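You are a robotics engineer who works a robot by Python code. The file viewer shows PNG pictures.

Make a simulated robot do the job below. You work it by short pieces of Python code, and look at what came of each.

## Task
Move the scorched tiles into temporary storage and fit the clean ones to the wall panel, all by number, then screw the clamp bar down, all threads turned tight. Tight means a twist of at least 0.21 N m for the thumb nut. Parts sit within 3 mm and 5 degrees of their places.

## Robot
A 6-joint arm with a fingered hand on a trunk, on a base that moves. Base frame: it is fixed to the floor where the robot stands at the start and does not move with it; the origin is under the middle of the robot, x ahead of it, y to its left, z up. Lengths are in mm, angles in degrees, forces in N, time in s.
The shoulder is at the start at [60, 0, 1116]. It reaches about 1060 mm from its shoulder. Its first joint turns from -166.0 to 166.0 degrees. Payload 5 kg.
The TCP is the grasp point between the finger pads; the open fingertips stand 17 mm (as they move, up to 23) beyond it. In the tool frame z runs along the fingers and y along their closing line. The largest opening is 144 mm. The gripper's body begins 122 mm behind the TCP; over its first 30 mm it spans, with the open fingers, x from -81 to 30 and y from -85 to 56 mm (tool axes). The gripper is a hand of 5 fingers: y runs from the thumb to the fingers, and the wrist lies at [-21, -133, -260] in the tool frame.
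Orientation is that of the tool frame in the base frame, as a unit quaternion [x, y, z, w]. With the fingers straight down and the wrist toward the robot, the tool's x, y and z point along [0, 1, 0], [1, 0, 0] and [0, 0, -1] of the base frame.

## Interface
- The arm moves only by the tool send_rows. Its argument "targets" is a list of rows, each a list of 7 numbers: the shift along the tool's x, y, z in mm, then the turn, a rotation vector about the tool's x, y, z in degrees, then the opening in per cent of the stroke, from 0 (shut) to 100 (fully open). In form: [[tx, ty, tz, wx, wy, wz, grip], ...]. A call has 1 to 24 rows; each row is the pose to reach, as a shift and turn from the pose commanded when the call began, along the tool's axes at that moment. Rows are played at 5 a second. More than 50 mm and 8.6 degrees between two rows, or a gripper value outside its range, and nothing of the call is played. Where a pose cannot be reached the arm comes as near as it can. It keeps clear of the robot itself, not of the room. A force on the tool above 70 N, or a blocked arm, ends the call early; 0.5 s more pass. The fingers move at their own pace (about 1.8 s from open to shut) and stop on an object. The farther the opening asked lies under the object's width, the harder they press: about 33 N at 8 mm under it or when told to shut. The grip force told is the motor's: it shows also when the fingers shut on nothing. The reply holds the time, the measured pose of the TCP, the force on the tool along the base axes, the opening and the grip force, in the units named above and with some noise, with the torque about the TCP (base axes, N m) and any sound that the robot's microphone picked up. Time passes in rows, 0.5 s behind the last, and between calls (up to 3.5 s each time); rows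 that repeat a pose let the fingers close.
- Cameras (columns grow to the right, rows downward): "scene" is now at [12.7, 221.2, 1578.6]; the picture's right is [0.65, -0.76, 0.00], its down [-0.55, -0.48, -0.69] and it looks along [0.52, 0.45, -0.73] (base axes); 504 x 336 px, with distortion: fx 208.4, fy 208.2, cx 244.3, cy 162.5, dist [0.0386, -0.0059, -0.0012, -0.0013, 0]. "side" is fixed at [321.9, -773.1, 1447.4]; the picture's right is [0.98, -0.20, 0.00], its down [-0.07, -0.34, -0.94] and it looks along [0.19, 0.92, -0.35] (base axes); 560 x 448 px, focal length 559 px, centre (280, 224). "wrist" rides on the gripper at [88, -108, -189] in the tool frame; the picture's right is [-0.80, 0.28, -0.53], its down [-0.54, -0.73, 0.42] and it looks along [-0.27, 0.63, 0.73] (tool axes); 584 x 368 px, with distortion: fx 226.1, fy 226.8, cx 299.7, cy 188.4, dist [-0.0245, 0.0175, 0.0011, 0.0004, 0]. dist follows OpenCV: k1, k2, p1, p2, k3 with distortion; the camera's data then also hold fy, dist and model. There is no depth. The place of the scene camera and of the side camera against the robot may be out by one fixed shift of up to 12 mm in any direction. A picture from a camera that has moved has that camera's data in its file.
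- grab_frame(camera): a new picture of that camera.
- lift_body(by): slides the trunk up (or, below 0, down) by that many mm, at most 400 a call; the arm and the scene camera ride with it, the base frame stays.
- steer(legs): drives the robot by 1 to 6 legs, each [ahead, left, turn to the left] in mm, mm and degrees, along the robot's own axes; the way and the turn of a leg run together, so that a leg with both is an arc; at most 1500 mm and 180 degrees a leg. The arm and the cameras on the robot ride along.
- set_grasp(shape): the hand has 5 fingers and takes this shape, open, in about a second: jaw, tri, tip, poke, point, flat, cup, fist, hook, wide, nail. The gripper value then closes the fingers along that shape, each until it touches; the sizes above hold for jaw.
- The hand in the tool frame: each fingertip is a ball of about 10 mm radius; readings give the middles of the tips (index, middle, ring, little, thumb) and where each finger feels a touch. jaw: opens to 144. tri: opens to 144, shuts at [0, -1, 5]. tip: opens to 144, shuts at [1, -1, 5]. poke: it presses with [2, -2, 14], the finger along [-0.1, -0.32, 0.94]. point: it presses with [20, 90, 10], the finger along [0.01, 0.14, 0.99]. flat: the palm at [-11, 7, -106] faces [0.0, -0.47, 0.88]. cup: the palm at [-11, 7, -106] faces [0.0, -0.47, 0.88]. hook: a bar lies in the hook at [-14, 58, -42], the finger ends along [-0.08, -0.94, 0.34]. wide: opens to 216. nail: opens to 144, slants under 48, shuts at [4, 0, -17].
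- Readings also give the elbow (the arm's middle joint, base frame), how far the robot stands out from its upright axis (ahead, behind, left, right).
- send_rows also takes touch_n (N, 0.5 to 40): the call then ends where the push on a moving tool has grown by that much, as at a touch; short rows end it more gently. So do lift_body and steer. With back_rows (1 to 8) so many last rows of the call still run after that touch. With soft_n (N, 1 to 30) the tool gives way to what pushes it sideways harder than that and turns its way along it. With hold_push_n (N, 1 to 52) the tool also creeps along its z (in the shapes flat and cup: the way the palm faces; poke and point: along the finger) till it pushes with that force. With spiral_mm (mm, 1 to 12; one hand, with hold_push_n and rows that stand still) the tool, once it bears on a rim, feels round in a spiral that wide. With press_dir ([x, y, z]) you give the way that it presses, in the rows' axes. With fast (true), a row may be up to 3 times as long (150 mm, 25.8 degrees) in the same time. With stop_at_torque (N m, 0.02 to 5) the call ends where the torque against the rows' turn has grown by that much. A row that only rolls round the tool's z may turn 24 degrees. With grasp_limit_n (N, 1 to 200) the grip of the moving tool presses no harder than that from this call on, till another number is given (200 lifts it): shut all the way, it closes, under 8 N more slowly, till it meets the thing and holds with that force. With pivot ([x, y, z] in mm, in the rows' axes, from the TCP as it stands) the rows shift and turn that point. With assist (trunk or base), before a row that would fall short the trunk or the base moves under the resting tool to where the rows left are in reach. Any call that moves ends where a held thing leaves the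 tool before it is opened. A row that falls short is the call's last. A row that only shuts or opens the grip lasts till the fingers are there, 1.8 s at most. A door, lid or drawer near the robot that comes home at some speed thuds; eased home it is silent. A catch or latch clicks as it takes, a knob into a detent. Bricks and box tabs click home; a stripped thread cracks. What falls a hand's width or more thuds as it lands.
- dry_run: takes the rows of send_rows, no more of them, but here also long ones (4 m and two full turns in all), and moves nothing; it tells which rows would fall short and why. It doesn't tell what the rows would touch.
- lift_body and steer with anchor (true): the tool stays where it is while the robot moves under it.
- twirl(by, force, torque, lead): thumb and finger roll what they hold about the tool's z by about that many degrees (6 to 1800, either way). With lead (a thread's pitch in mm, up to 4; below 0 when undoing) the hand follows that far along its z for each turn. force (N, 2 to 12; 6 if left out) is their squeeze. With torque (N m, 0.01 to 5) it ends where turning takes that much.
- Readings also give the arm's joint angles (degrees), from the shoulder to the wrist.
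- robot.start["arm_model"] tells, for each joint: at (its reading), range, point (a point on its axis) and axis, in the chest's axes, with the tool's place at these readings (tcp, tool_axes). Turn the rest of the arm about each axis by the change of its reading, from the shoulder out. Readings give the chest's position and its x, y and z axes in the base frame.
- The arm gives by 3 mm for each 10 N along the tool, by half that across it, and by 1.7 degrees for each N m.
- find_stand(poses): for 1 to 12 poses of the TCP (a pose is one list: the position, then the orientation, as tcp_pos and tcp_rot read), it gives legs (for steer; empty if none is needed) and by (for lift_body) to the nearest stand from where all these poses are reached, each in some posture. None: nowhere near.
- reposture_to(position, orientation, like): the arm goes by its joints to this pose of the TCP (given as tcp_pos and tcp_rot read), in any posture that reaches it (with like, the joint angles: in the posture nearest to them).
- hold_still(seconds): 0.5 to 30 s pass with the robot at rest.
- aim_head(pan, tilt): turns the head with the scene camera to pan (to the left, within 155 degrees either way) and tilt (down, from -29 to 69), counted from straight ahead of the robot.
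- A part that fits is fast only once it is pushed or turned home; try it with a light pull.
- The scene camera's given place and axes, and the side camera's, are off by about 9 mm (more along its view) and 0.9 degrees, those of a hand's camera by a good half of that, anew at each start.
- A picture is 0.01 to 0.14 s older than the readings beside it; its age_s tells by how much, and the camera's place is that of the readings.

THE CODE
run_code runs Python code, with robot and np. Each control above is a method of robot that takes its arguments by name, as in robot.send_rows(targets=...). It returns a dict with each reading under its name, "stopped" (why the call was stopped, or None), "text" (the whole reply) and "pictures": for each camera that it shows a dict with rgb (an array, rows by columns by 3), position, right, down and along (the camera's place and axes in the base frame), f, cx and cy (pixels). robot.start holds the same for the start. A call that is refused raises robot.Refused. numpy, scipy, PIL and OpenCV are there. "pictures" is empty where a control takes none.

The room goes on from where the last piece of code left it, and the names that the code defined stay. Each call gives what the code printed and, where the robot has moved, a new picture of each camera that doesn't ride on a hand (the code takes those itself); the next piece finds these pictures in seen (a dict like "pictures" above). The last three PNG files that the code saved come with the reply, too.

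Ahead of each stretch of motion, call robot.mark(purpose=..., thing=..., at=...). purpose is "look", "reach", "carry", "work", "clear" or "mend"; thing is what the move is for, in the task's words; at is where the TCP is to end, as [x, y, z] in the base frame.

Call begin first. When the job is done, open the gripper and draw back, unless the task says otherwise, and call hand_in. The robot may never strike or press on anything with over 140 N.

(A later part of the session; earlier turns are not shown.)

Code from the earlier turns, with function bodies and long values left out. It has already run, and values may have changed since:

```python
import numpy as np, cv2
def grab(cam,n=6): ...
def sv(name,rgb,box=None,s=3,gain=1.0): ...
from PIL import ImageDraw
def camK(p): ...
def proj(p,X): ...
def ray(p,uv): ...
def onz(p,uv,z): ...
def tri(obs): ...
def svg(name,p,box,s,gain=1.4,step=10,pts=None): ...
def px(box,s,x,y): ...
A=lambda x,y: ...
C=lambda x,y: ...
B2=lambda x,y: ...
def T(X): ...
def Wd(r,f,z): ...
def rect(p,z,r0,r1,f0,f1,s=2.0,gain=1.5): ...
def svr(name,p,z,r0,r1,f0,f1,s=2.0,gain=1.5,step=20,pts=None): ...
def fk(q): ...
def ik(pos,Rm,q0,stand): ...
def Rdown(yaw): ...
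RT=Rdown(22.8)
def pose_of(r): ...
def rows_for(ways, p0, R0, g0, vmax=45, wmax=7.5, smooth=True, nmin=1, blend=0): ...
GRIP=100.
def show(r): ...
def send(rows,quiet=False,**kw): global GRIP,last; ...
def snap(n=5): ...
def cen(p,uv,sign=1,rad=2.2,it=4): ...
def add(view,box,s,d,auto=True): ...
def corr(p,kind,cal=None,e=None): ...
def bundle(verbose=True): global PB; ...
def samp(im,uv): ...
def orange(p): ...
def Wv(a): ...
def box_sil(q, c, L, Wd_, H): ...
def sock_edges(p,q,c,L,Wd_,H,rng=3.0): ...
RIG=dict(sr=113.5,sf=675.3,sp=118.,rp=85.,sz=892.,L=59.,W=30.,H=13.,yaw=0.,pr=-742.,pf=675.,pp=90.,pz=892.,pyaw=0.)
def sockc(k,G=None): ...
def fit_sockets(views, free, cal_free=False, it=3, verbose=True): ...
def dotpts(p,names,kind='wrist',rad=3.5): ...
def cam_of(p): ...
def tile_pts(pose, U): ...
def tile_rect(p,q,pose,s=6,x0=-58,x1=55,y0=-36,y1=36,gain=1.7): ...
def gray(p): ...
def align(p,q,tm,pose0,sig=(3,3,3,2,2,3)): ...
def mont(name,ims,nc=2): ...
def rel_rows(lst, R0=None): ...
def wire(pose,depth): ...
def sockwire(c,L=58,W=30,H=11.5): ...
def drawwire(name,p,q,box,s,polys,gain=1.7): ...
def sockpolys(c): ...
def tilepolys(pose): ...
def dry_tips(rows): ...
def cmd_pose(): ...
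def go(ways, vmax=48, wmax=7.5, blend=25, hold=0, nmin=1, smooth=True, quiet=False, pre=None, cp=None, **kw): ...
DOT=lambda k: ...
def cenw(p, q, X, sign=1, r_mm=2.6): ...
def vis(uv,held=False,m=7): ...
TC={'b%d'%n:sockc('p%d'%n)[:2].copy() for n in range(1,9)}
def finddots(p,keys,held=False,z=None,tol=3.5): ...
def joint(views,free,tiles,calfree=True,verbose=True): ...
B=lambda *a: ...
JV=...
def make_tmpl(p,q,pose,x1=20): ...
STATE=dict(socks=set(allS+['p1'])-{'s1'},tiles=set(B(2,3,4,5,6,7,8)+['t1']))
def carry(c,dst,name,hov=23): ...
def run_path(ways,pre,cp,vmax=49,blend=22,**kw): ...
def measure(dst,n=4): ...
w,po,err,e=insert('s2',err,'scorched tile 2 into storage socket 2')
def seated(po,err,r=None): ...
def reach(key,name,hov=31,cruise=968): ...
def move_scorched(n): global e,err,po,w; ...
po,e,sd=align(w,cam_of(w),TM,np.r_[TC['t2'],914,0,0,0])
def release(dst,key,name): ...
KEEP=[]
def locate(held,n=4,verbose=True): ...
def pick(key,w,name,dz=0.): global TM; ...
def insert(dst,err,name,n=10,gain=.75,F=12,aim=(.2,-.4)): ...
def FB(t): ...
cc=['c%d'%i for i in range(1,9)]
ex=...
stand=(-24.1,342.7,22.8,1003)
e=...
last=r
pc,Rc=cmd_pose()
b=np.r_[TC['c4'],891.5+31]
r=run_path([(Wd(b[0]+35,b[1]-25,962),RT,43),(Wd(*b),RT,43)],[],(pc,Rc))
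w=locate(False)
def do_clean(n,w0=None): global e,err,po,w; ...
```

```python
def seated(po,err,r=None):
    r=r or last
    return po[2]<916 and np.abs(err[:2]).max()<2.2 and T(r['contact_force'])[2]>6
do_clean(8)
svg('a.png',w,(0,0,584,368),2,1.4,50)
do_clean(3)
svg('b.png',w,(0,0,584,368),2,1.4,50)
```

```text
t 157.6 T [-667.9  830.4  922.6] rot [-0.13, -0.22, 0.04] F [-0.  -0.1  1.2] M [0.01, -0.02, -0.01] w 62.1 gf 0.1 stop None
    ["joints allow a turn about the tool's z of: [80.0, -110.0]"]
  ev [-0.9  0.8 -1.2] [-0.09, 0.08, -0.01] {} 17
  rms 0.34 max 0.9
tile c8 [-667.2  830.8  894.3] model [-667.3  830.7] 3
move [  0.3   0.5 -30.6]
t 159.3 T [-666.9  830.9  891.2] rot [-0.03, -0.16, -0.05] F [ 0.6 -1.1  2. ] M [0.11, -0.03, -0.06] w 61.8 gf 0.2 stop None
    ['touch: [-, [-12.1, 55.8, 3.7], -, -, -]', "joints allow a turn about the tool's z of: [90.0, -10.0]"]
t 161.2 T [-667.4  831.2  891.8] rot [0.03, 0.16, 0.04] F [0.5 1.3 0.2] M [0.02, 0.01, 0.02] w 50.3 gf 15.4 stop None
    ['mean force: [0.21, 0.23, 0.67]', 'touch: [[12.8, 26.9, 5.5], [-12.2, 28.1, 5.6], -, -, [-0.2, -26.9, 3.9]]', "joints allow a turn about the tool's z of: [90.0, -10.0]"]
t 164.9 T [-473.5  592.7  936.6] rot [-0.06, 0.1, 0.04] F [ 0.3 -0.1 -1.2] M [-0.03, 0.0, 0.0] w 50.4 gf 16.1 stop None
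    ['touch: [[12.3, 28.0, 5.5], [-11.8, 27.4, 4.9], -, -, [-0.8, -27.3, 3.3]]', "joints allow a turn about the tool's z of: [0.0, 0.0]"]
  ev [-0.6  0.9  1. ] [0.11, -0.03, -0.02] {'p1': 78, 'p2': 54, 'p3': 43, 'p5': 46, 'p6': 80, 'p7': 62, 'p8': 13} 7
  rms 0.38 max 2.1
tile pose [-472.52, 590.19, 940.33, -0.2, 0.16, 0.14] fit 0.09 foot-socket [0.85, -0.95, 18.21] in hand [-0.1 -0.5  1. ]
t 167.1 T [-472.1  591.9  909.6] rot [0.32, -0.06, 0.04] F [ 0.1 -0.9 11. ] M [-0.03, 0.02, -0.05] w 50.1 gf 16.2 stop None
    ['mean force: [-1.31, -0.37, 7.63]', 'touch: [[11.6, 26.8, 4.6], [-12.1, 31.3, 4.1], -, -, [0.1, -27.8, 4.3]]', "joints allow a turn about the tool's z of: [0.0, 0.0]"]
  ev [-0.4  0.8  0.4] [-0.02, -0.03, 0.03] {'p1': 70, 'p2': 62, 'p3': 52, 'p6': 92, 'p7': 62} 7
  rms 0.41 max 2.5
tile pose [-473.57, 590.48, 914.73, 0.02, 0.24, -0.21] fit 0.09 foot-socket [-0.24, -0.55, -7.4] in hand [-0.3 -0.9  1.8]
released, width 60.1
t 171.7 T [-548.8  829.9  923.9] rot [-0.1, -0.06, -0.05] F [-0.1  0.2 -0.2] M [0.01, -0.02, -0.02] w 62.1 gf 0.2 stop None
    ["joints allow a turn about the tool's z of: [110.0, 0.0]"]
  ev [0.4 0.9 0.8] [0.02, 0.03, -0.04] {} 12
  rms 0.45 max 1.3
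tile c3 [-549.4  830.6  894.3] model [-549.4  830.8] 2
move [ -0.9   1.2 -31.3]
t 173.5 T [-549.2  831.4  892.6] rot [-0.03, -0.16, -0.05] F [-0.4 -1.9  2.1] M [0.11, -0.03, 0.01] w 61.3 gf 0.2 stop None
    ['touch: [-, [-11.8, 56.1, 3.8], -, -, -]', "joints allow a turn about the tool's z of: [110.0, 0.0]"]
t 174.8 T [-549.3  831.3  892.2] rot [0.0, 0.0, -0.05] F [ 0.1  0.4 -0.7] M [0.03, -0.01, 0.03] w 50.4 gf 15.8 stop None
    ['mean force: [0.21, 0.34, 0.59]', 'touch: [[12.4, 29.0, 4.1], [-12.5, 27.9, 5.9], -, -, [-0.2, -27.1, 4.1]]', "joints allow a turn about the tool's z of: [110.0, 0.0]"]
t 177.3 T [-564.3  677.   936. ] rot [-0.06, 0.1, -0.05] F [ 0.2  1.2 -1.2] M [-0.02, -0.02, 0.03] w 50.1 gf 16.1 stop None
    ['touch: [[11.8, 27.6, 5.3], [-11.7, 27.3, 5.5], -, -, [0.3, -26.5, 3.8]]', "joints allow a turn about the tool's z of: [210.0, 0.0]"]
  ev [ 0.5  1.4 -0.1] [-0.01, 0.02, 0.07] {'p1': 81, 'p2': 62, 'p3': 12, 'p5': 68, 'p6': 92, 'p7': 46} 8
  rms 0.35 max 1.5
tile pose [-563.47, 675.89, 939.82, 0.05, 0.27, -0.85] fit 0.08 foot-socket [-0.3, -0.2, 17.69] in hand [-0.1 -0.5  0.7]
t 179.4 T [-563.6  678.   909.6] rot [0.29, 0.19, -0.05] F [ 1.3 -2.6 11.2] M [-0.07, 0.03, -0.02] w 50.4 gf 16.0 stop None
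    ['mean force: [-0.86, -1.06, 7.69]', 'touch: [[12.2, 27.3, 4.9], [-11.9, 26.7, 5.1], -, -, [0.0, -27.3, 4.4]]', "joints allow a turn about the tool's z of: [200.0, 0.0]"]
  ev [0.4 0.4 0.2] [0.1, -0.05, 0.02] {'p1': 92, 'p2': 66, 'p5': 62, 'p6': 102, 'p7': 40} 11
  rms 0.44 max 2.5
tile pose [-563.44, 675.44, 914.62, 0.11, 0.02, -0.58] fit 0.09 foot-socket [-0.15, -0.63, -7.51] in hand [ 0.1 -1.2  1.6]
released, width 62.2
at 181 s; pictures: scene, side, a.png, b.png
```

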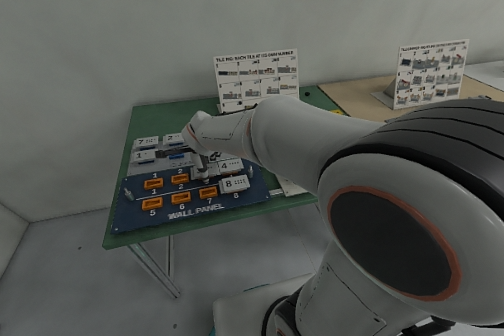

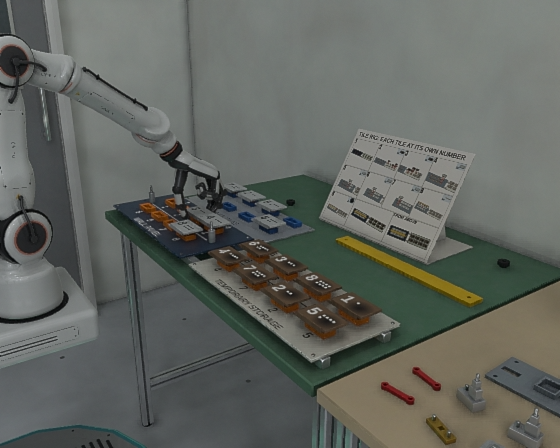

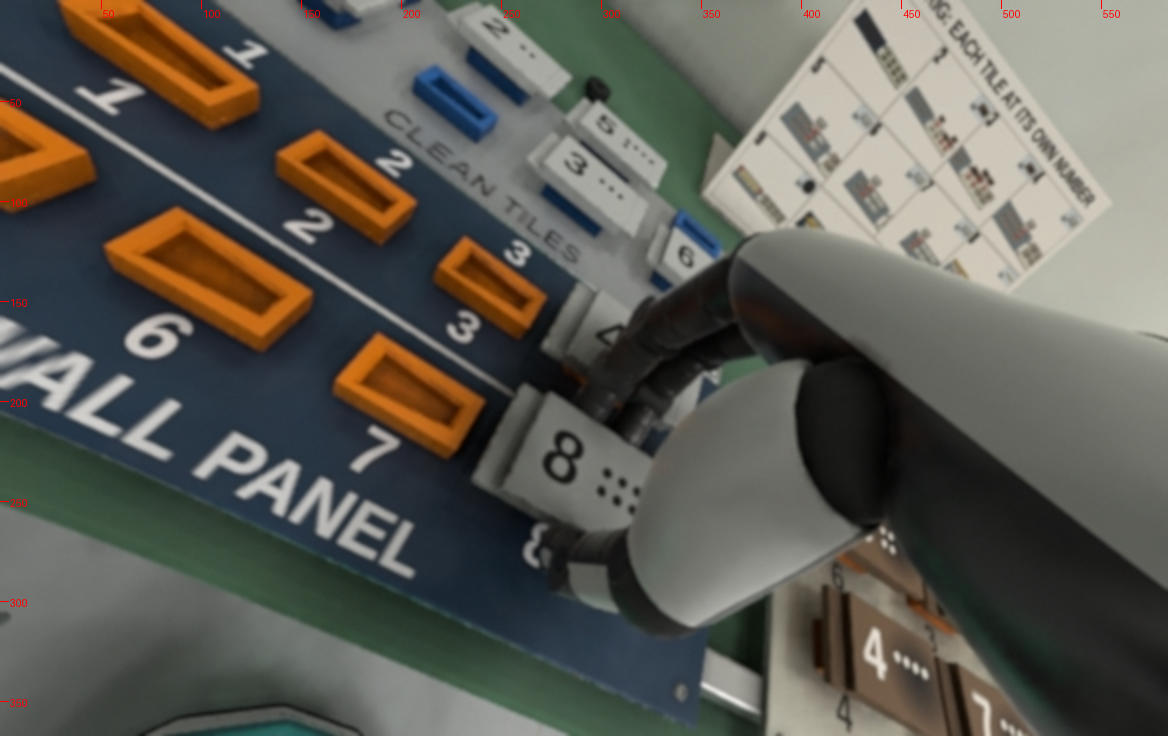

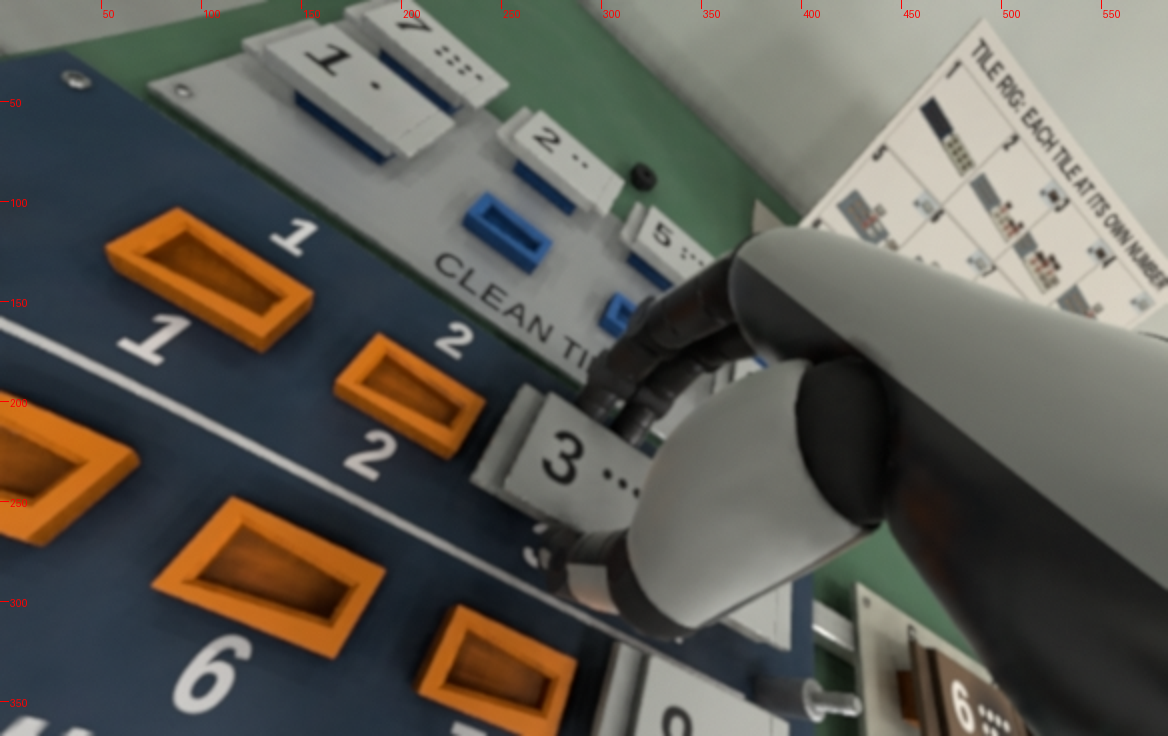

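```python
def release(dst,key,name):
    t=sockc(dst); robot.mark(purpose='clear',thing=name,at=list(Wd(t[0],t[1],914)))
    g=41 if dst=='p7' else 43
    r=send(rel_rows([(0,0,4.5,25),(0,-.7,4.5,g)] if g<43 else [(0,0,4.5,25),(0,0,4.5,g)])+([] if g==43 else rel_rows([(0,-.7,4.5,g)])*2),quiet=True); print('released, width',r['grip_width']); assert r['grip_width']>55.5,r['grip_width']
    STATE['socks'].discard(dst); TC[key]=t[:2].copy(); STATE['tiles'].add(key)
def reach(key,name,hov=31,cruise=968):
    z=(RIG['cz'] if key[0]=='c' else RIG['tz'])-2.8; t=TC[key]; robot.mark(purpose='reach',thing=name,at=list(Wd(t[0],t[1],z)))
    pc,Rc=cmd_pose(); a=T(pc); b=np.array([t[0],t[1],z+hov]); u=(b-a)[:2]; L=np.linalg.norm(u); u/=L; k=min(45,L/3)
    pre=[((0,0,8),GRIP),((0,0,24),GRIP)]
    ways=[(Wd(a[0],a[1],cruise-12),RT,GRIP),(Wd(*(a[:2]+u*k),cruise),RT,43),(Wd(*(b[:2]-u*k),cruise-8),RT,43),(Wd(*b),RT,43)]
    return run_path(ways,pre,(pc,Rc))
for i,n in enumerate((7,6,2)):
    print('----',n); do_clean(n); svg('abc'[i]+'.png',w,(0,0,584,368),2,1.4,50)
```

```text
---- 7
t 183.8 T [-785.6  914.7  922.3] rot [-0.19, -0.13, -0.05] F [-0.3  0.6  0.3] M [-0.03, 0.01, -0.02] w 62.4 gf 0.0 stop None
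    ["joints allow a turn about the tool's z of: [20.0, -60.0]"]
  ev [ 0.1  1.  -0.4] [-0.02, 0.02, -0.03] {} 9
  rms 0.24 max 0.7
tile c7 [-785.1  915.9  894.3] model [-785.2  915.9] 3
move [ -0.6   1.6 -31.2]
t 185.5 T [-785.9  917.1  891.4] rot [-0.03, -0.16, 0.04] F [-0.3 -0.3  0.5] M [0.02, -0.03, -0.03] w 62.4 gf 0.0 stop None
    ["joints allow a turn about the tool's z of: [30.0, -60.0]"]
t 186.8 T [-785.9  917.2  891.3] rot [0.0, 0.0, 0.04] F [-0.5  0.2  0.8] M [0.01, -0.01, -0.02] w 50.0 gf 16.2 stop None
    ['mean force: [-0.29, 0.02, -0.19]', 'touch: [[11.5, 27.7, 5.3], [-12.0, 26.9, 5.6], -, -, [0.1, -27.6, 3.7]]', "joints allow a turn about the tool's z of: [30.0, -60.0]"]
t 190.1 T [-562.7  590.9  936.2] rot [0.0, 0.0, 0.04] F [ 0.1 -0.2  0.1] M [-0.03, 0.01, 0.01] w 49.9 gf 15.9 stop None
    ['touch: [[11.4, 27.7, 5.6], [-12.0, 28.0, 4.5], -, -, [0.0, -26.5, 3.2]]', "joints allow a turn about the tool's z of: [200.0, 0.0]"]
  ev [0.1 0.  0. ] [-0.01, 0.05, 0.09] {'p1': 57, 'p2': 44, 'p5': 80, 'p6': 62, 'p7': 12} 0
  rms 0.39 max 2.6
tile pose [-562.22, 590.25, 938.23, 0.15, 0.16, 0.13] fit 0.1 foot-socket [1.0, -0.74, 16.1] in hand [ 0.5 -0.3 -0.1]
t 192.3 T [-563.2  591.3  910.4] rot [0.32, -0.06, 0.04] F [ 1.6 -0.5 10.7] M [0.01, -0.01, -0.01] w 50.7 gf 16.4 stop None
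    ['mean force: [-0.63, -0.72, 7.74]', 'touch: [[12.1, 28.5, 4.0], [-11.9, 28.5, 5.2], -, -, [0.3, -27.1, 4.0]]', "joints allow a turn about the tool's z of: [200.0, 0.0]"]
  ev [-0.5  1.   0.2] [0.03, -0.02, 0.03] {'p1': 62, 'p2': 52, 'p5': 92, 'p6': 66} 1
  rms 0.38 max 2.5
tile pose [-563.02, 590.55, 913.91, 0.32, -0.17, -0.41] fit 0.1 foot-socket [0.37, -0.36, -8.22] in hand [ 0.3 -0.4  0.8]
released, width 57.8
---- 6
t 197.0 T [-431.8  832.4  921. ] rot [-0.16, 0.03, 0.04] F [ 0.7 -0.3 -0.6] M [-0.01, -0.01, 0.01] w 61.3 gf 0.0 stop None
    ["joints allow a turn about the tool's z of: [0.0, 0.0]"]
  ev [-0.4  1.4  1.2] [-0.05, 0.02, 0.06] {} 10
  rms 0.42 max 1.3
tile c6 [-431.6  830.8  894.3] model [-431.5  830.9] 3
move [ -0.8  -0.2 -29.3]
t 198.6 T [-432.6  831.7  893.8] rot [-0.16, 0.03, 0.04] F [ 0.3 -0.3 -0.9] M [-0.03, 0.01, 0.0] w 61.3 gf 0.1 stop None
    ["joints allow a turn about the tool's z of: [0.0, 0.0]"]
t 200.1 T [-432.5  831.2  893.6] rot [0.0, 0.0, 0.04] F [-1.1  1.2  0.3] M [0.02, -0.03, 0.05] w 51.0 gf 16.0 stop None
    ['mean force: [1.19, 0.64, 0.35]', 'touch: [[12.5, 27.1, 5.3], [-12.6, 26.5, 5.5], -, -, [-0.8, -28.2, 3.8]]', "joints allow a turn about the tool's z of: [0.0, 0.0]"]
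t 203.8 T [-653.5  591.3  934.3] rot [-0.16, 0.03, 0.04] F [ 0.4  0.3 -1.1] M [-0.02, 0.03, 0.03] w 50.8 gf 16.3 stop None
    ['touch: [[11.9, 26.7, 5.4], [-13.1, 26.3, 6.7], -, -, [0.3, -28.1, 3.6]]', "joints allow a turn about the tool's z of: [190.0, -10.0]"]
  ev [-0.6  1.2  0.8] [-0.06, -0.04, 0.07] {'p1': 44, 'p2': 13, 'p5': 62} 9
  rms 0.37 max 3.0
tile pose [-652.68, 589.42, 935.3, 1.05, 0.95, 0.01] fit 0.08 foot-socket [0.01, -1.16, 13.18] in hand [-0.  -1.6 -1.4]
t 205.9 T [-654.9  592.8  912.6] rot [0.03, 0.16, 0.04] F [ 1.3 -1.1 12.9] M [-0.12, 0.01, 0.02] w 51.4 gf 15.7 stop None
    ['mean force: [-0.6, -0.18, 7.85]', 'touch: [[11.8, 25.8, 4.8], [-12.8, 26.5, 5.5], -, -, [0.1, -28.5, 4.2]]', "joints allow a turn about the tool's z of: [190.0, -10.0]"]
  ev [ 0.7  1.5 -0.5] [-0.07, 0.0, 0.09] {'p1': 52, 'p2': 14, 'p5': 67} 9
  rms 0.46 max 3.1
tile pose [-652.91, 590.57, 914.22, 0.75, 0.28, 0.1] fit 0.08 foot-socket [0.11, -0.15, -7.91] in hand [ 0.3 -1.9 -0.4]
released, width 61.0
---- 2
t 210.4 T [-665.5  918.   920. ] rot [-0.19, -0.13, 0.04] F [-0.3 -0.2 -0.2] M [-0.01, -0.04, 0.01] w 61.5 gf 0.0 stop None
    ["joints allow a turn about the tool's z of: [50.0, -70.0]"]
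  ev [-0.7 -0.1  0.8] [0.03, -0.01, -0.08] {} 3
  rms 0.34 max 0.6
tile c2 [-667.3  915.8  894.3] model [-667.3  915.8] 2
move [ -2.9   0.3 -29.7]
t 212.2 T [-668.8  914.3  891.4] rot [-0.1, -0.06, 0.04] F [ 0.5  0.4 -0.5] M [-0.03, -0.01, 0.0] w 61.5 gf 0.1 stop None
    ["joints allow a turn about the tool's z of: [50.0, -70.0]"]
t 214.2 T [-668.   916.7  893.6] rot [-0.16, 0.03, 0.04] F [-0.   0.7  1.2] M [-0.01, -0.02, 0.01] w 51.9 gf 16.2 stop None
    ['mean force: [-0.1, 0.04, 0.1]', 'touch: [[11.7, 27.9, 5.1], [-12.4, 28.1, 5.3], -, -, [0.3, -26.5, 3.4]]', "joints allow a turn about the tool's z of: [60.0, -70.0]"]
t 217.5 T [-652.7  678.2  934.8] rot [-0.1, -0.06, 0.04] F [-0.7  0.5 -0.5] M [-0.02, -0.0, 0.02] w 51.6 gf 16.1 stop None
    ['touch: [[11.9, 28.0, 4.8], [-12.4, 28.0, 5.6], -, -, [0.0, -26.7, 4.9]]', "joints allow a turn about the tool's z of: [200.0, -10.0]"]
  ev [-0.2  1.1  0.7] [0.02, 0.04, 0.01] {'p1': 62, 'p2': 12, 'p5': 87} 11
  rms 0.75 max 4.0
tile pose [-652.67, 675.97, 937.41, 0.52, -0.61, -0.14] fit 0.09 foot-socket [0.78, 0.07, 15.29] in hand [-0.1 -0.6  0.2]
t 219.7 T [-655.   677.4  909.8] rot [0.25, 0.03, -0.05] F [ 0.5 -0.  11.3] M [0.0, 0.0, -0.01] w 50.8 gf 15.4 stop None
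    ['mean force: [-0.09, -1.01, 6.23]', 'touch: [[12.1, 27.0, 4.6], [-13.3, 27.2, 4.9], -, -, [-0.8, -28.0, 4.3]]', "joints allow a turn about the tool's z of: [200.0, -10.0]"]
  ev [-1.1  0.3  0.4] [0.13, -0.05, 0.06] {'p1': 66, 'p5': 96} 11
  rms 0.92 max 4.8
tile pose [-653.33, 675.43, 913.87, 0.38, 0.11, -0.59] fit 0.08 foot-socket [-0.23, -0.53, -8.25] in hand [ 0.1 -0.7  0.7]
released, width 61.9
at 221 s; pictures: scene, side, a.png, b.png, c.png
```

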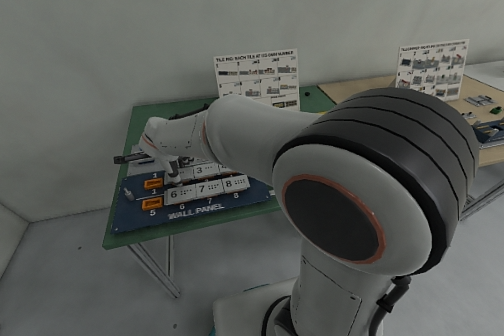

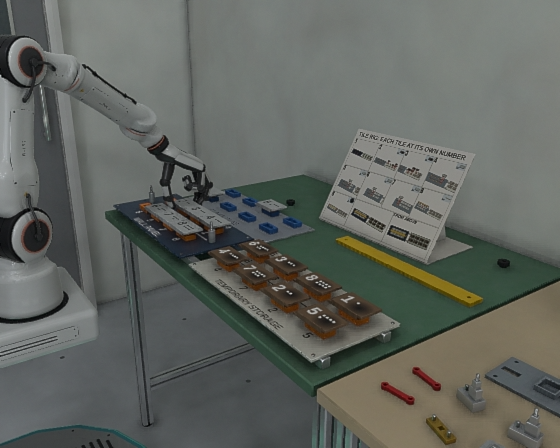

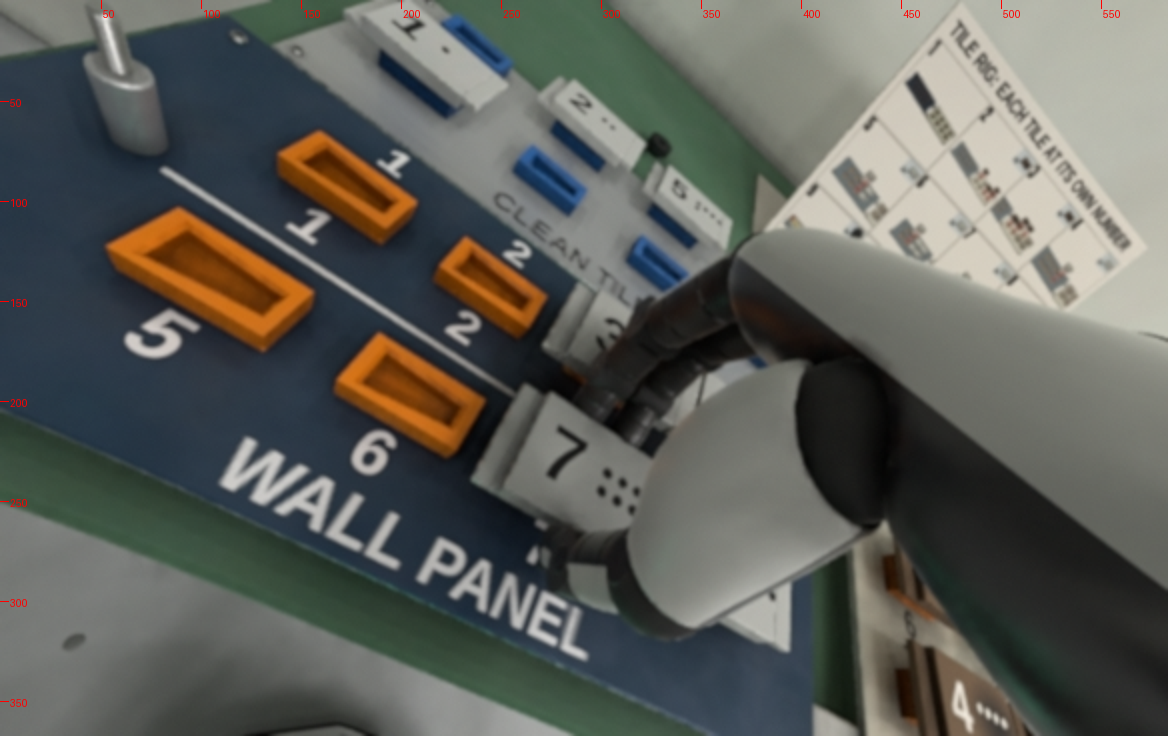

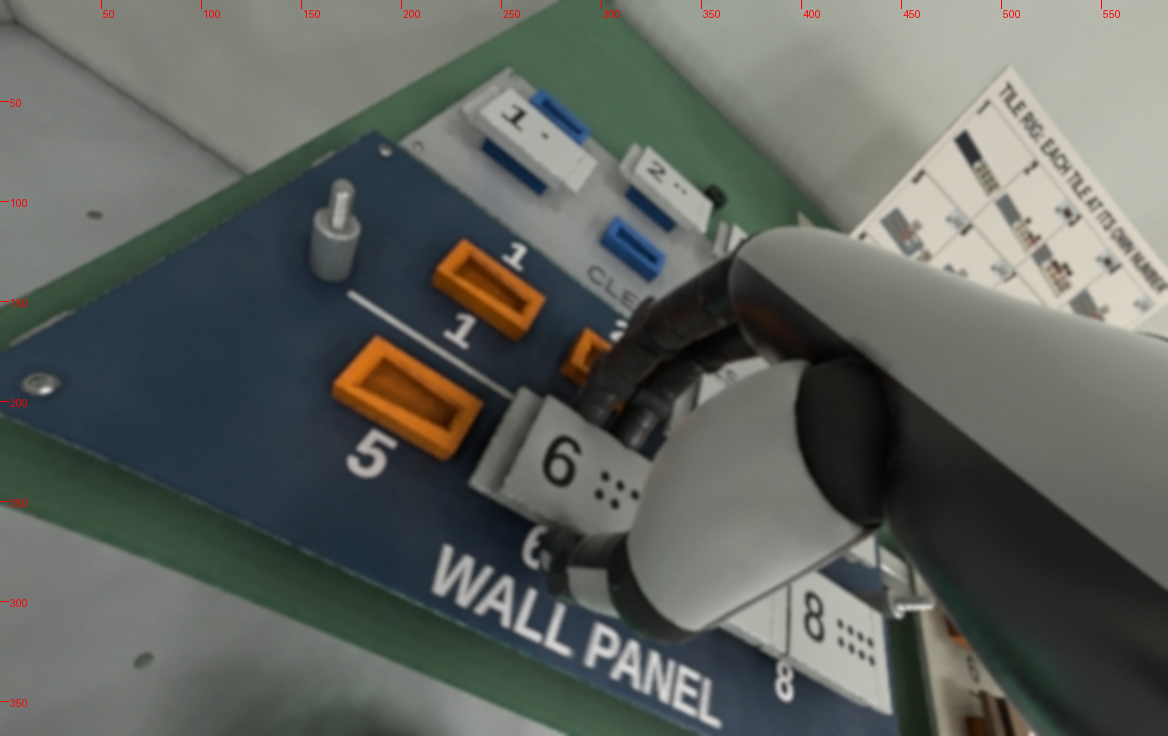

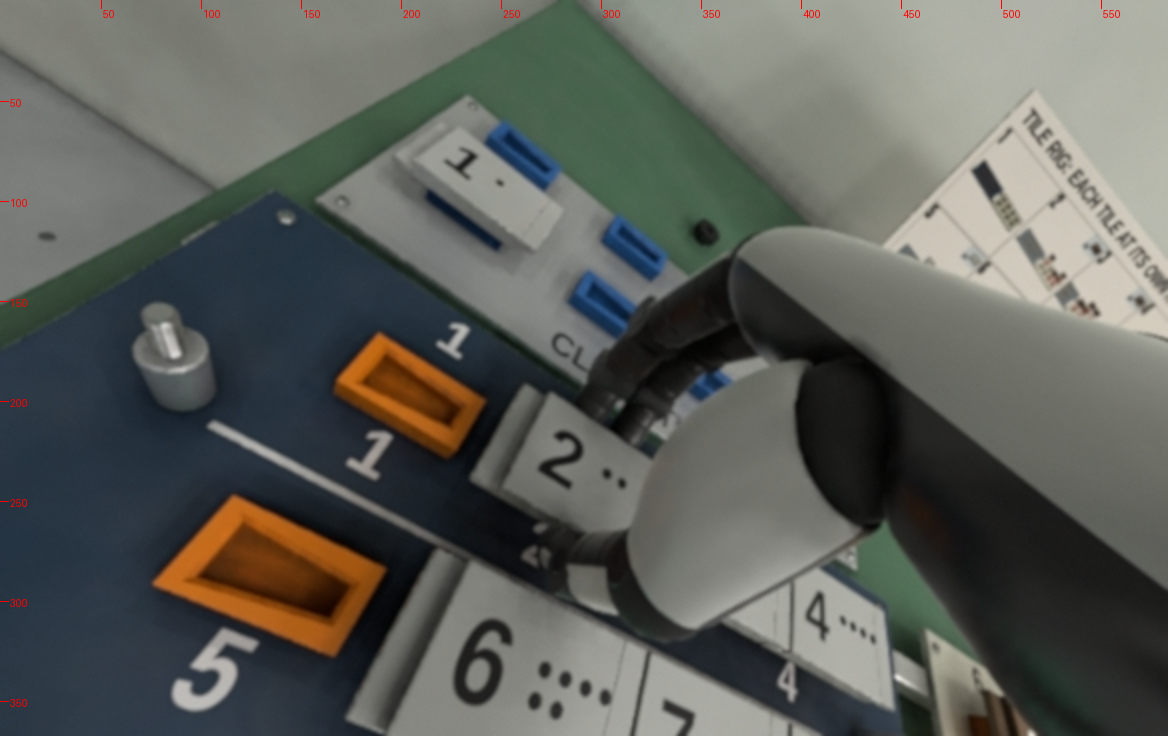

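```python
ww=['w%d'%i for i in range(1,9)]
joint(KEEP[-16:],[],[k for k in ww if k in TC],False)
for i,n in enumerate((5,1)):
    print('----',n); do_clean(n); svg('abc'[i]+'.png',w,(0,0,584,368),2,1.4,50)
```

```text
ev [0.1 0.5 0.7] [0.01, 0.02, -0.05] {'p2': 92, 'p3': 64, 'p7': 107, 'p8': 55} 24
  ev [-0.9  0.8 -1.2] [-0.09, 0.08, -0.01] {} 17
  ev [-0.6  0.9  1. ] [0.11, -0.03, -0.02] {'p1': 78, 'p2': 54, 'p3': 44, 'p5': 46, 'p6': 80, 'p7': 62, 'p8': 13} 7
  ev [-0.3  0.8  0.5] [-0.02, -0.02, 0.03] {'p1': 70, 'p2': 62, 'p3': 52, 'p6': 92, 'p7': 60} 7
  ev [0.4 0.9 0.8] [0.02, 0.03, -0.04] {} 12
  ev [ 0.5  1.4 -0.1] [-0.01, 0.02, 0.07] {'p1': 81, 'p2': 62, 'p3': 12, 'p5': 68, 'p6': 92, 'p7': 46} 8
  ev [0.4 0.4 0.2] [0.09, -0.04, 0.0] {'p1': 92, 'p2': 66, 'p5': 62, 'p6': 102, 'p7': 42} 11
  ev [ 0.1  1.  -0.4] [-0.02, 0.02, -0.03] {} 9
  ev [0.1 0.  0. ] [-0.01, 0.06, 0.08] {'p1': 57, 'p2': 44, 'p5': 80, 'p6': 62, 'p7': 12} 0
  ev [-0.5  1.   0.2] [0.03, -0.02, 0.02] {'p1': 62, 'p2': 52, 'p5': 92, 'p6': 66} 1
  ev [-0.4  1.4  1.2] [-0.05, 0.02, 0.06] {} 10
  ev [-0.6  1.1  0.9] [-0.05, -0.04, 0.0] {'p1': 44, 'p2': 13, 'p5': 62} 9
  ev [ 0.7  1.4 -0.6] [-0.06, 0.0, 0.03] {'p1': 52, 'p2': 14, 'p5': 67} 9
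  ev [-0.7 -0.1  0.8] [0.03, -0.01, -0.08] {} 3
  ev [0.1 1.1 1.1] [0.01, 0.11, 0.01] {'p1': 62, 'p2': 12, 'p5': 87} 11
  ev [-0.9  0.5  0.8] [0.15, 0.03, 0.08] {'p1': 66, 'p5': 90} 11
  rms 0.39 max 3.1
{'w4': [-473.4, 676.0], 'w6': [-652.5, 590.1], 'w8': [-473.7, 590.1]}
---- 5
t 223.8 T [-549.   916.3  923. ] rot [-0.25, -0.03, -0.05] F [ 0.2 -0.5  0.2] M [0.03, -0.04, -0.01] w 62.7 gf 0.0 stop None
    ["joints allow a turn about the tool's z of: [70.0, -80.0]"]
  ev [-0.6  0.2 -0.1] [-0.02, 0.02, -0.01] {} 3
  rms 0.2 max 0.4
tile c5 [-549.4  915.8  894.3] model [-549.4  915.8] 3
move [ -1.6  -0.2 -31.7]
t 226.1 T [-551.   915.4  891.3] rot [-0.16, 0.03, 0.04] F [ 0.8  0.  -0.6] M [0.01, 0.01, -0.06] w 62.7 gf 0.0 stop None
    ["joints allow a turn about the tool's z of: [80.0, -80.0]"]
t 227.6 T [-551.1  915.5  890.9] rot [-0.16, 0.03, 0.04] F [-0.4  0.7  0.2] M [0.05, 0.01, 0.01] w 51.6 gf 16.2 stop None
    ['mean force: [0.7, 0.45, 0.26]', 'touch: [[12.7, 27.4, 6.5], [-13.0, 28.1, 4.9], -, -, [-0.8, -26.8, 3.7]]', "joints allow a turn about the tool's z of: [80.0, -80.0]"]
t 231.5 T [-742.8  590.   933.1] rot [-0.1, -0.06, 0.04] F [ 0.1 -0.3 -0.6] M [0.0, 0.0, 0.03] w 51.3 gf 16.2 stop None
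    ['touch: [[11.9, 28.0, 5.6], [-12.5, 28.3, 4.0], -, -, [0.5, -27.0, 3.6]]', "joints allow a turn about the tool's z of: [190.0, -20.0]"]
  ev [0.  1.6 0.4] [0.01, -0.06, -0.02] {'p1': 14} 11
  rms 0.56 max 2.9
tile pose [-740.6, 589.19, 936.37, 0.85, 0.57, 0.04] fit 0.08 foot-socket [2.13, -1.52, 14.25] in hand [ 1.5 -0.7  0.1]
t 233.7 T [-744.4  592.4  910.1] rot [0.03, 0.16, 0.04] F [-1.  -1.2 12.4] M [-0.07, -0.0, -0.04] w 51.6 gf 16.1 stop None
    ['mean force: [-1.08, -0.26, 7.6]', 'touch: [[12.3, 26.9, 5.7], [-13.2, 27.6, 5.0], -, -, [0.3, -27.4, 3.5]]', "joints allow a turn about the tool's z of: [180.0, -20.0]"]
  ev [0.5 0.9 0.6] [0.06, 0.0, -0.03] {'p1': 12} 13
  rms 0.56 max 2.6
tile pose [-743.06, 590.8, 914.4, 0.6, 0.49, 0.23] fit 0.08 foot-socket [-0.29, -0.02, -7.73] in hand [ 1.6 -0.9  1. ]
released, width 61.1
---- 1
t 238.4 T [-786.9  830.6  923.9] rot [0.0, 0.0, -0.05] F [0.8 0.4 0.6] M [-0.01, -0.01, -0.01] w 61.2 gf 0.0 stop None
    ["joints allow a turn about the tool's z of: [50.0, -90.0]"]
  ev [0.1 1.  0.6] [-0.04, -0.03, 0.0] {} 1
  rms 0.34 max 0.7
tile c1 [-785.1  830.7  894.3] model [-785.1  830.7] 1
move [  0.7   0.2 -32.1]
t 240.1 T [-786.  831.  891.] rot [-0.1, -0.06, -0.05] F [-0.9 -0.8 -0.1] M [-0.03, -0.01, 0.02] w 61.2 gf 0.1 stop None
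    ["joints allow a turn about the tool's z of: [60.0, -100.0]"]
t 241.4 T [-785.9  831.2  891.2] rot [-0.06, 0.1, -0.12] F [-0.3  0.6  0. ] M [-0.0, 0.02, -0.02] w 50.4 gf 16.0 stop None
    ['mean force: [0.64, 0.41, 0.15]', 'touch: [[12.1, 27.3, 5.9], [-12.3, 28.1, 4.5], -, -, [0.2, -26.9, 3.5]]', "joints allow a turn about the tool's z of: [60.0, -100.0]"]
t 243.9 T [-744.1  675.4  936.5] rot [0.0, 0.0, -0.05] F [ 1.3 -0.2  0.3] M [-0.0, 0.02, 0.01] w 50.5 gf 16.1 stop None
    ['touch: [[11.9, 28.1, 5.3], [-11.5, 28.2, 6.0], -, -, [-0.4, -26.9, 3.9]]', "joints allow a turn about the tool's z of: [110.0, -20.0]"]
  ev [-0.3  1.7 -0.2] [-0.02, -0.04, -0.12] {'p1': 11} 9
  rms 0.4 max 1.2
tile pose [-742.99, 675.14, 939.24, 0.78, 0.09, 0.29] fit 0.09 foot-socket [-0.03, -0.65, 17.11] in hand [ 0.2 -0.2  0.4]
t 246.1 T [-744.8  676.4  908.4] rot [0.19, 0.13, -0.05] F [ 0.8 -1.9 11.3] M [-0.1, 0.02, -0.04] w 50.9 gf 16.4 stop None
    ['mean force: [-0.17, -0.78, 7.67]', 'touch: [[12.5, 26.7, 5.0], [-11.9, 27.6, 4.0], -, -, [-0.1, -28.8, 4.6]]', "joints allow a turn about the tool's z of: [120.0, -20.0]"]
  ev [-0.3  1.2 -0.4] [-0.03, -0.06, -0.03] {} 10
  rms 0.53 max 1.3
tile pose [-743.15, 676.0, 913.32, 0.39, 0.21, 0.53] fit 0.1 foot-socket [-0.25, 0.01, -8.81] in hand [ 0.5 -0.3  1.1]
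released, width 61.8
at 248 s; pictures: scene, side, a.png, b.png
```

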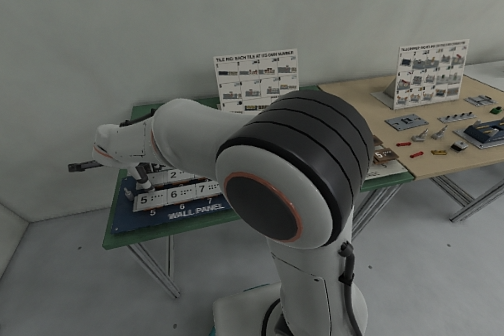

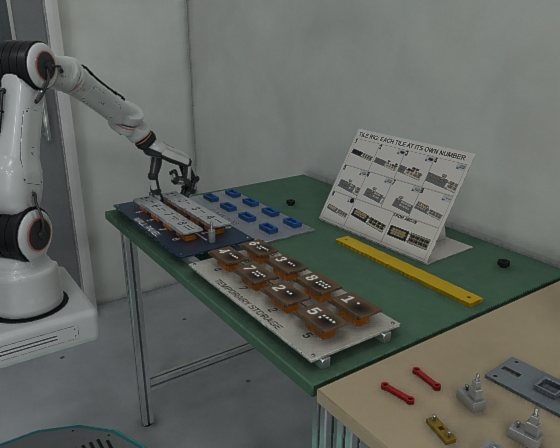

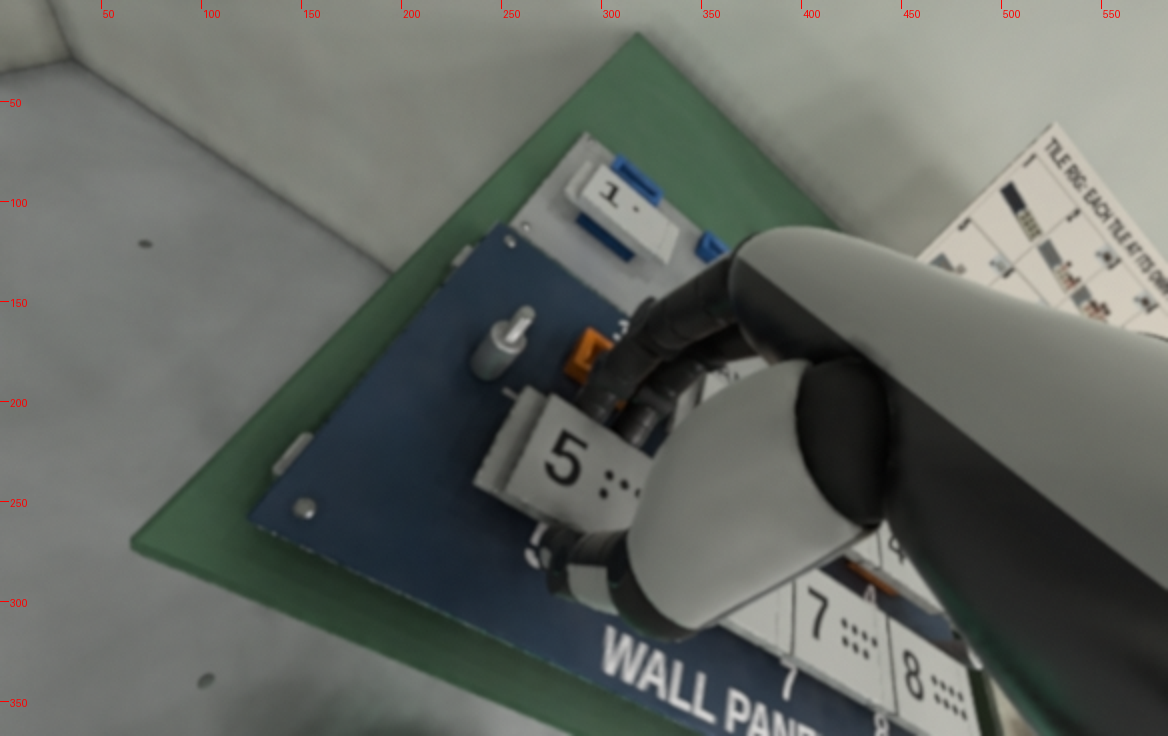

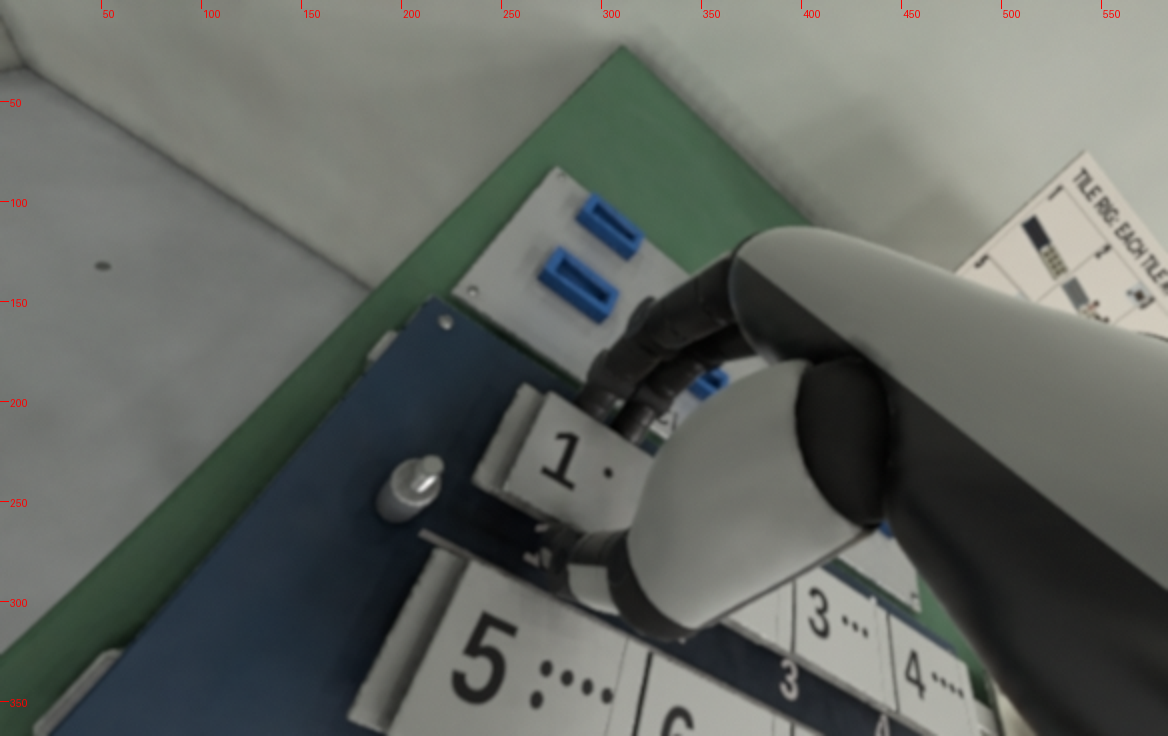

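```python
ALLV=[v['p'] for v in JV]+[v['p'] for v in KEEP]
def best(X,k=6,held=True):
    out=[]
    for i,p in enumerate(ALLV):
        q=cam_of(p); d=Wv(np.array(X,float))-q['position']
        if d@q['along']<50: continue
        uv=proj(q,Wv(np.array(X,float)))[0]
        if vis(uv,held,14) and np.linalg.norm(d)<1.8*(d@q['along']): out.append((np.linalg.norm(d),i,uv))
    out.sort(key=lambda x:x[0]); return out[:k]
def crop(p,uv,h=24,s=7,gain=1.5,polys=(),lab=''):
    box=(int(uv[0])-h,int(uv[1])-h,int(uv[0])+h,int(uv[1])+h)
    im=drawwire(None,p,cam_of(p),box,s,polys,gain); ImageDraw.Draw(im).text((3,3),lab+str(box[:2]),fill=(255,0,0)); return im
def circ(c,r,n=32): a=np.linspace(0,2*np.pi,n+1); return Wv(np.array(c,float)+np.c_[r*np.cos(a),r*np.sin(a),0*a])
def cyl(c,r,z0,z1): return [circ([c[0],c[1],z0],r),circ([c[0],c[1],z1],r)]
def pickv(X,k=8,sep=35):
    sel=[]
    for d,i,uv in best(X,60):
        c=ALLV[i]['position']
        if all(np.linalg.norm(c-ALLV[j]['position'])>sep for _,j,_ in sel): sel.append((d,i,uv))
    return sel[:k]
PL=np.array([-813.,633.3]); PR=np.array([-403.,633.])
for nm,c in (('a.png',PL),('b.png',PR)):
    mont(nm,[crop(ALLV[i],uv,34,5,1.5,cyl(c,4,915,935)+cyl(c,9,881,915),str(i)) for d,i,uv in pickv([c[0],c[1],912])],4)
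NL=np.array([-597.6,1027.6]); NR=np.array([100,1183.3])
mont('c.png',[crop(ALLV[i],uv,17,10,2,cyl(c,12,857,867),str(i)) for c in (NL,NR) for d,i,uv in pickv([c[0],c[1],862],4)],4)
```

```text
at 248 s; pictures: a.png, b.png, c.png
```

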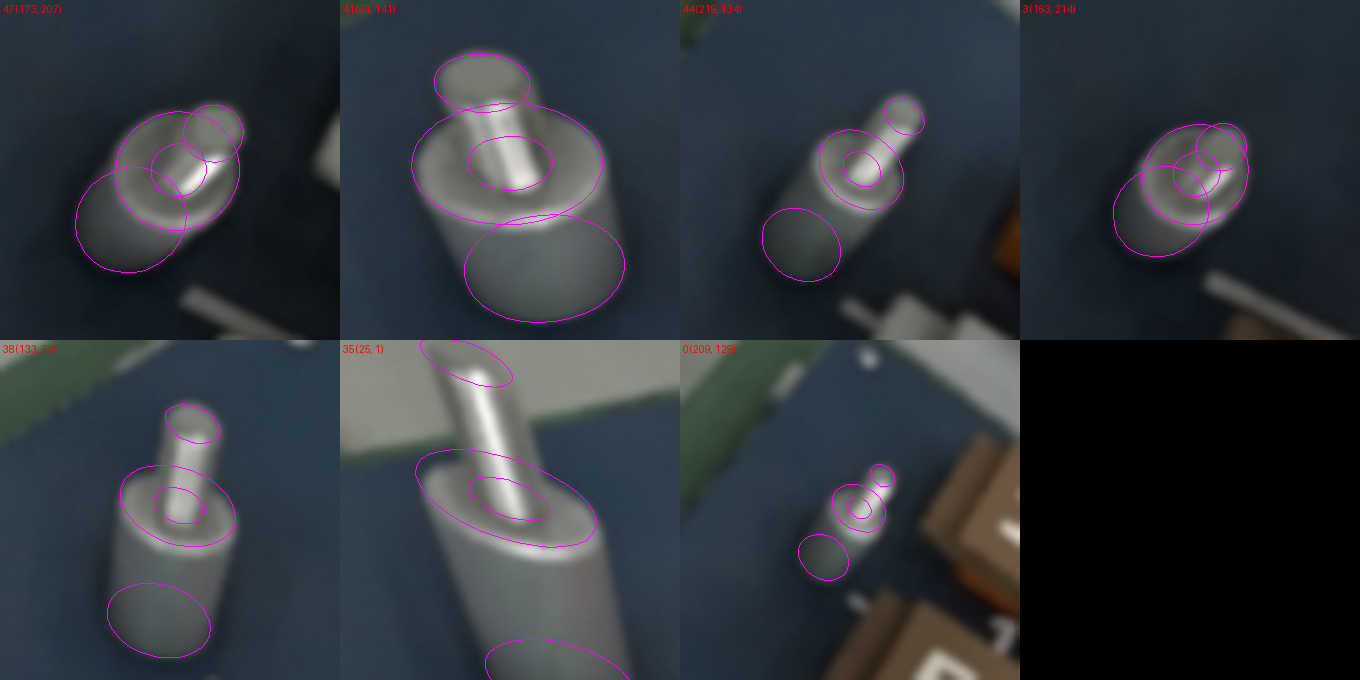

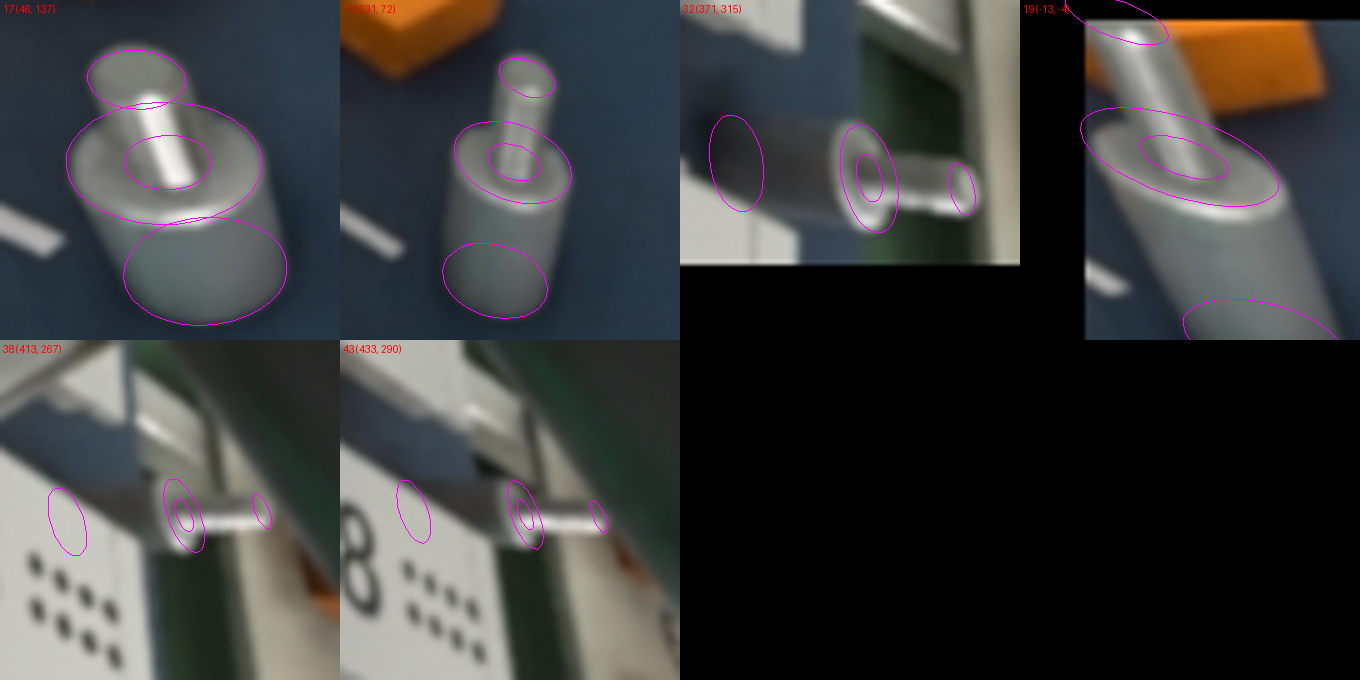

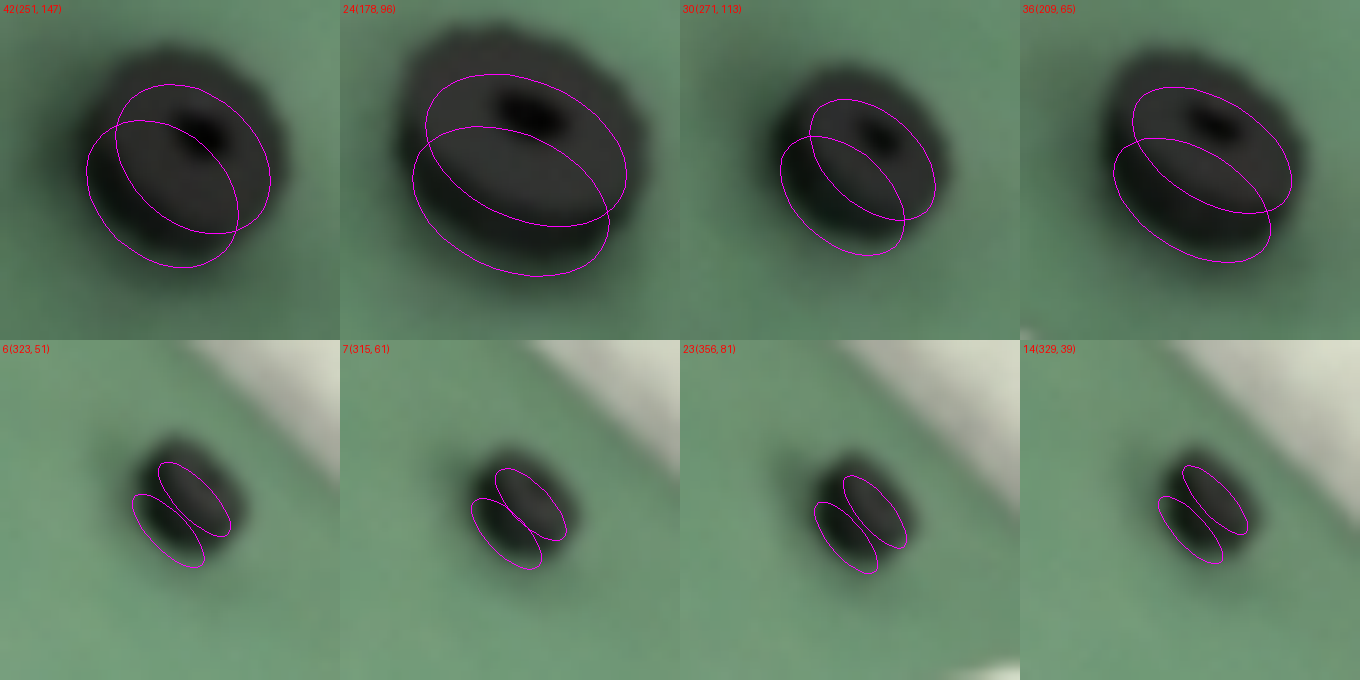

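```python
def ob(i,b,x,y,s): return (cam_of(ALLV[i]),px(b,s,x,y))
X,e=tri([ob(42,(251,147),203,133,10),ob(24,(178,96),190,115,10),ob(30,(271,113),198,139,10),ob(36,(209,65),192,125,10)]); print('nutL hole',T(X),np.round(e,2).tolist()); NLh=T(X)
BL=np.array([-241.6,961.5]); BR=np.array([168.7,961.6])
def barpolys(z0=858,z1=866,Wb=44,r0=-262,r1=189):
    return [Wv(np.array([[r0,961.5-Wb/2,z],[r0+60,961.5-Wb/2,z]])) for z in (z0,z1)]+[Wv(np.array([[r1,961.5-Wb/2,z],[r1-60,961.5-Wb/2,z]])) for z in (z0,z1)]+[Wv(np.array([[r0+60,961.5+Wb/2,z1],[r0,961.5+Wb/2,z1],[r0,961.5-Wb/2,z1]])),Wv(np.array([[r1-60,961.5+Wb/2,z1],[r1,961.5+Wb/2,z1],[r1,961.5-Wb/2,z1]])),circ([*BL,z1],4.5),circ([*BR,z1],4.5)]
mont('a.png',[crop(ALLV[i],uv,21,8,1.3,barpolys(),str(i)) for c in (BL,BR) for d,i,uv in (pickv([c[0],c[1],866],4,60)+[(0,0,np.zeros(2))]*4)[:4]],4)
Dn=grab('side',10)
im1=drawwire(None,Dn,corr(Dn,'side'),(278,192,302,214),24,[],2.2); im2=drawwire(None,Dn,corr(Dn,'side'),(491,252,515,274),24,[],2.2)
mont('b.png',[im1,im2])
```

```text
nutL hole [-599.1 1029.   870.2] [0.51, 0.59, 0.37, 0.66]
at 248 s; pictures: a.png, b.png
```

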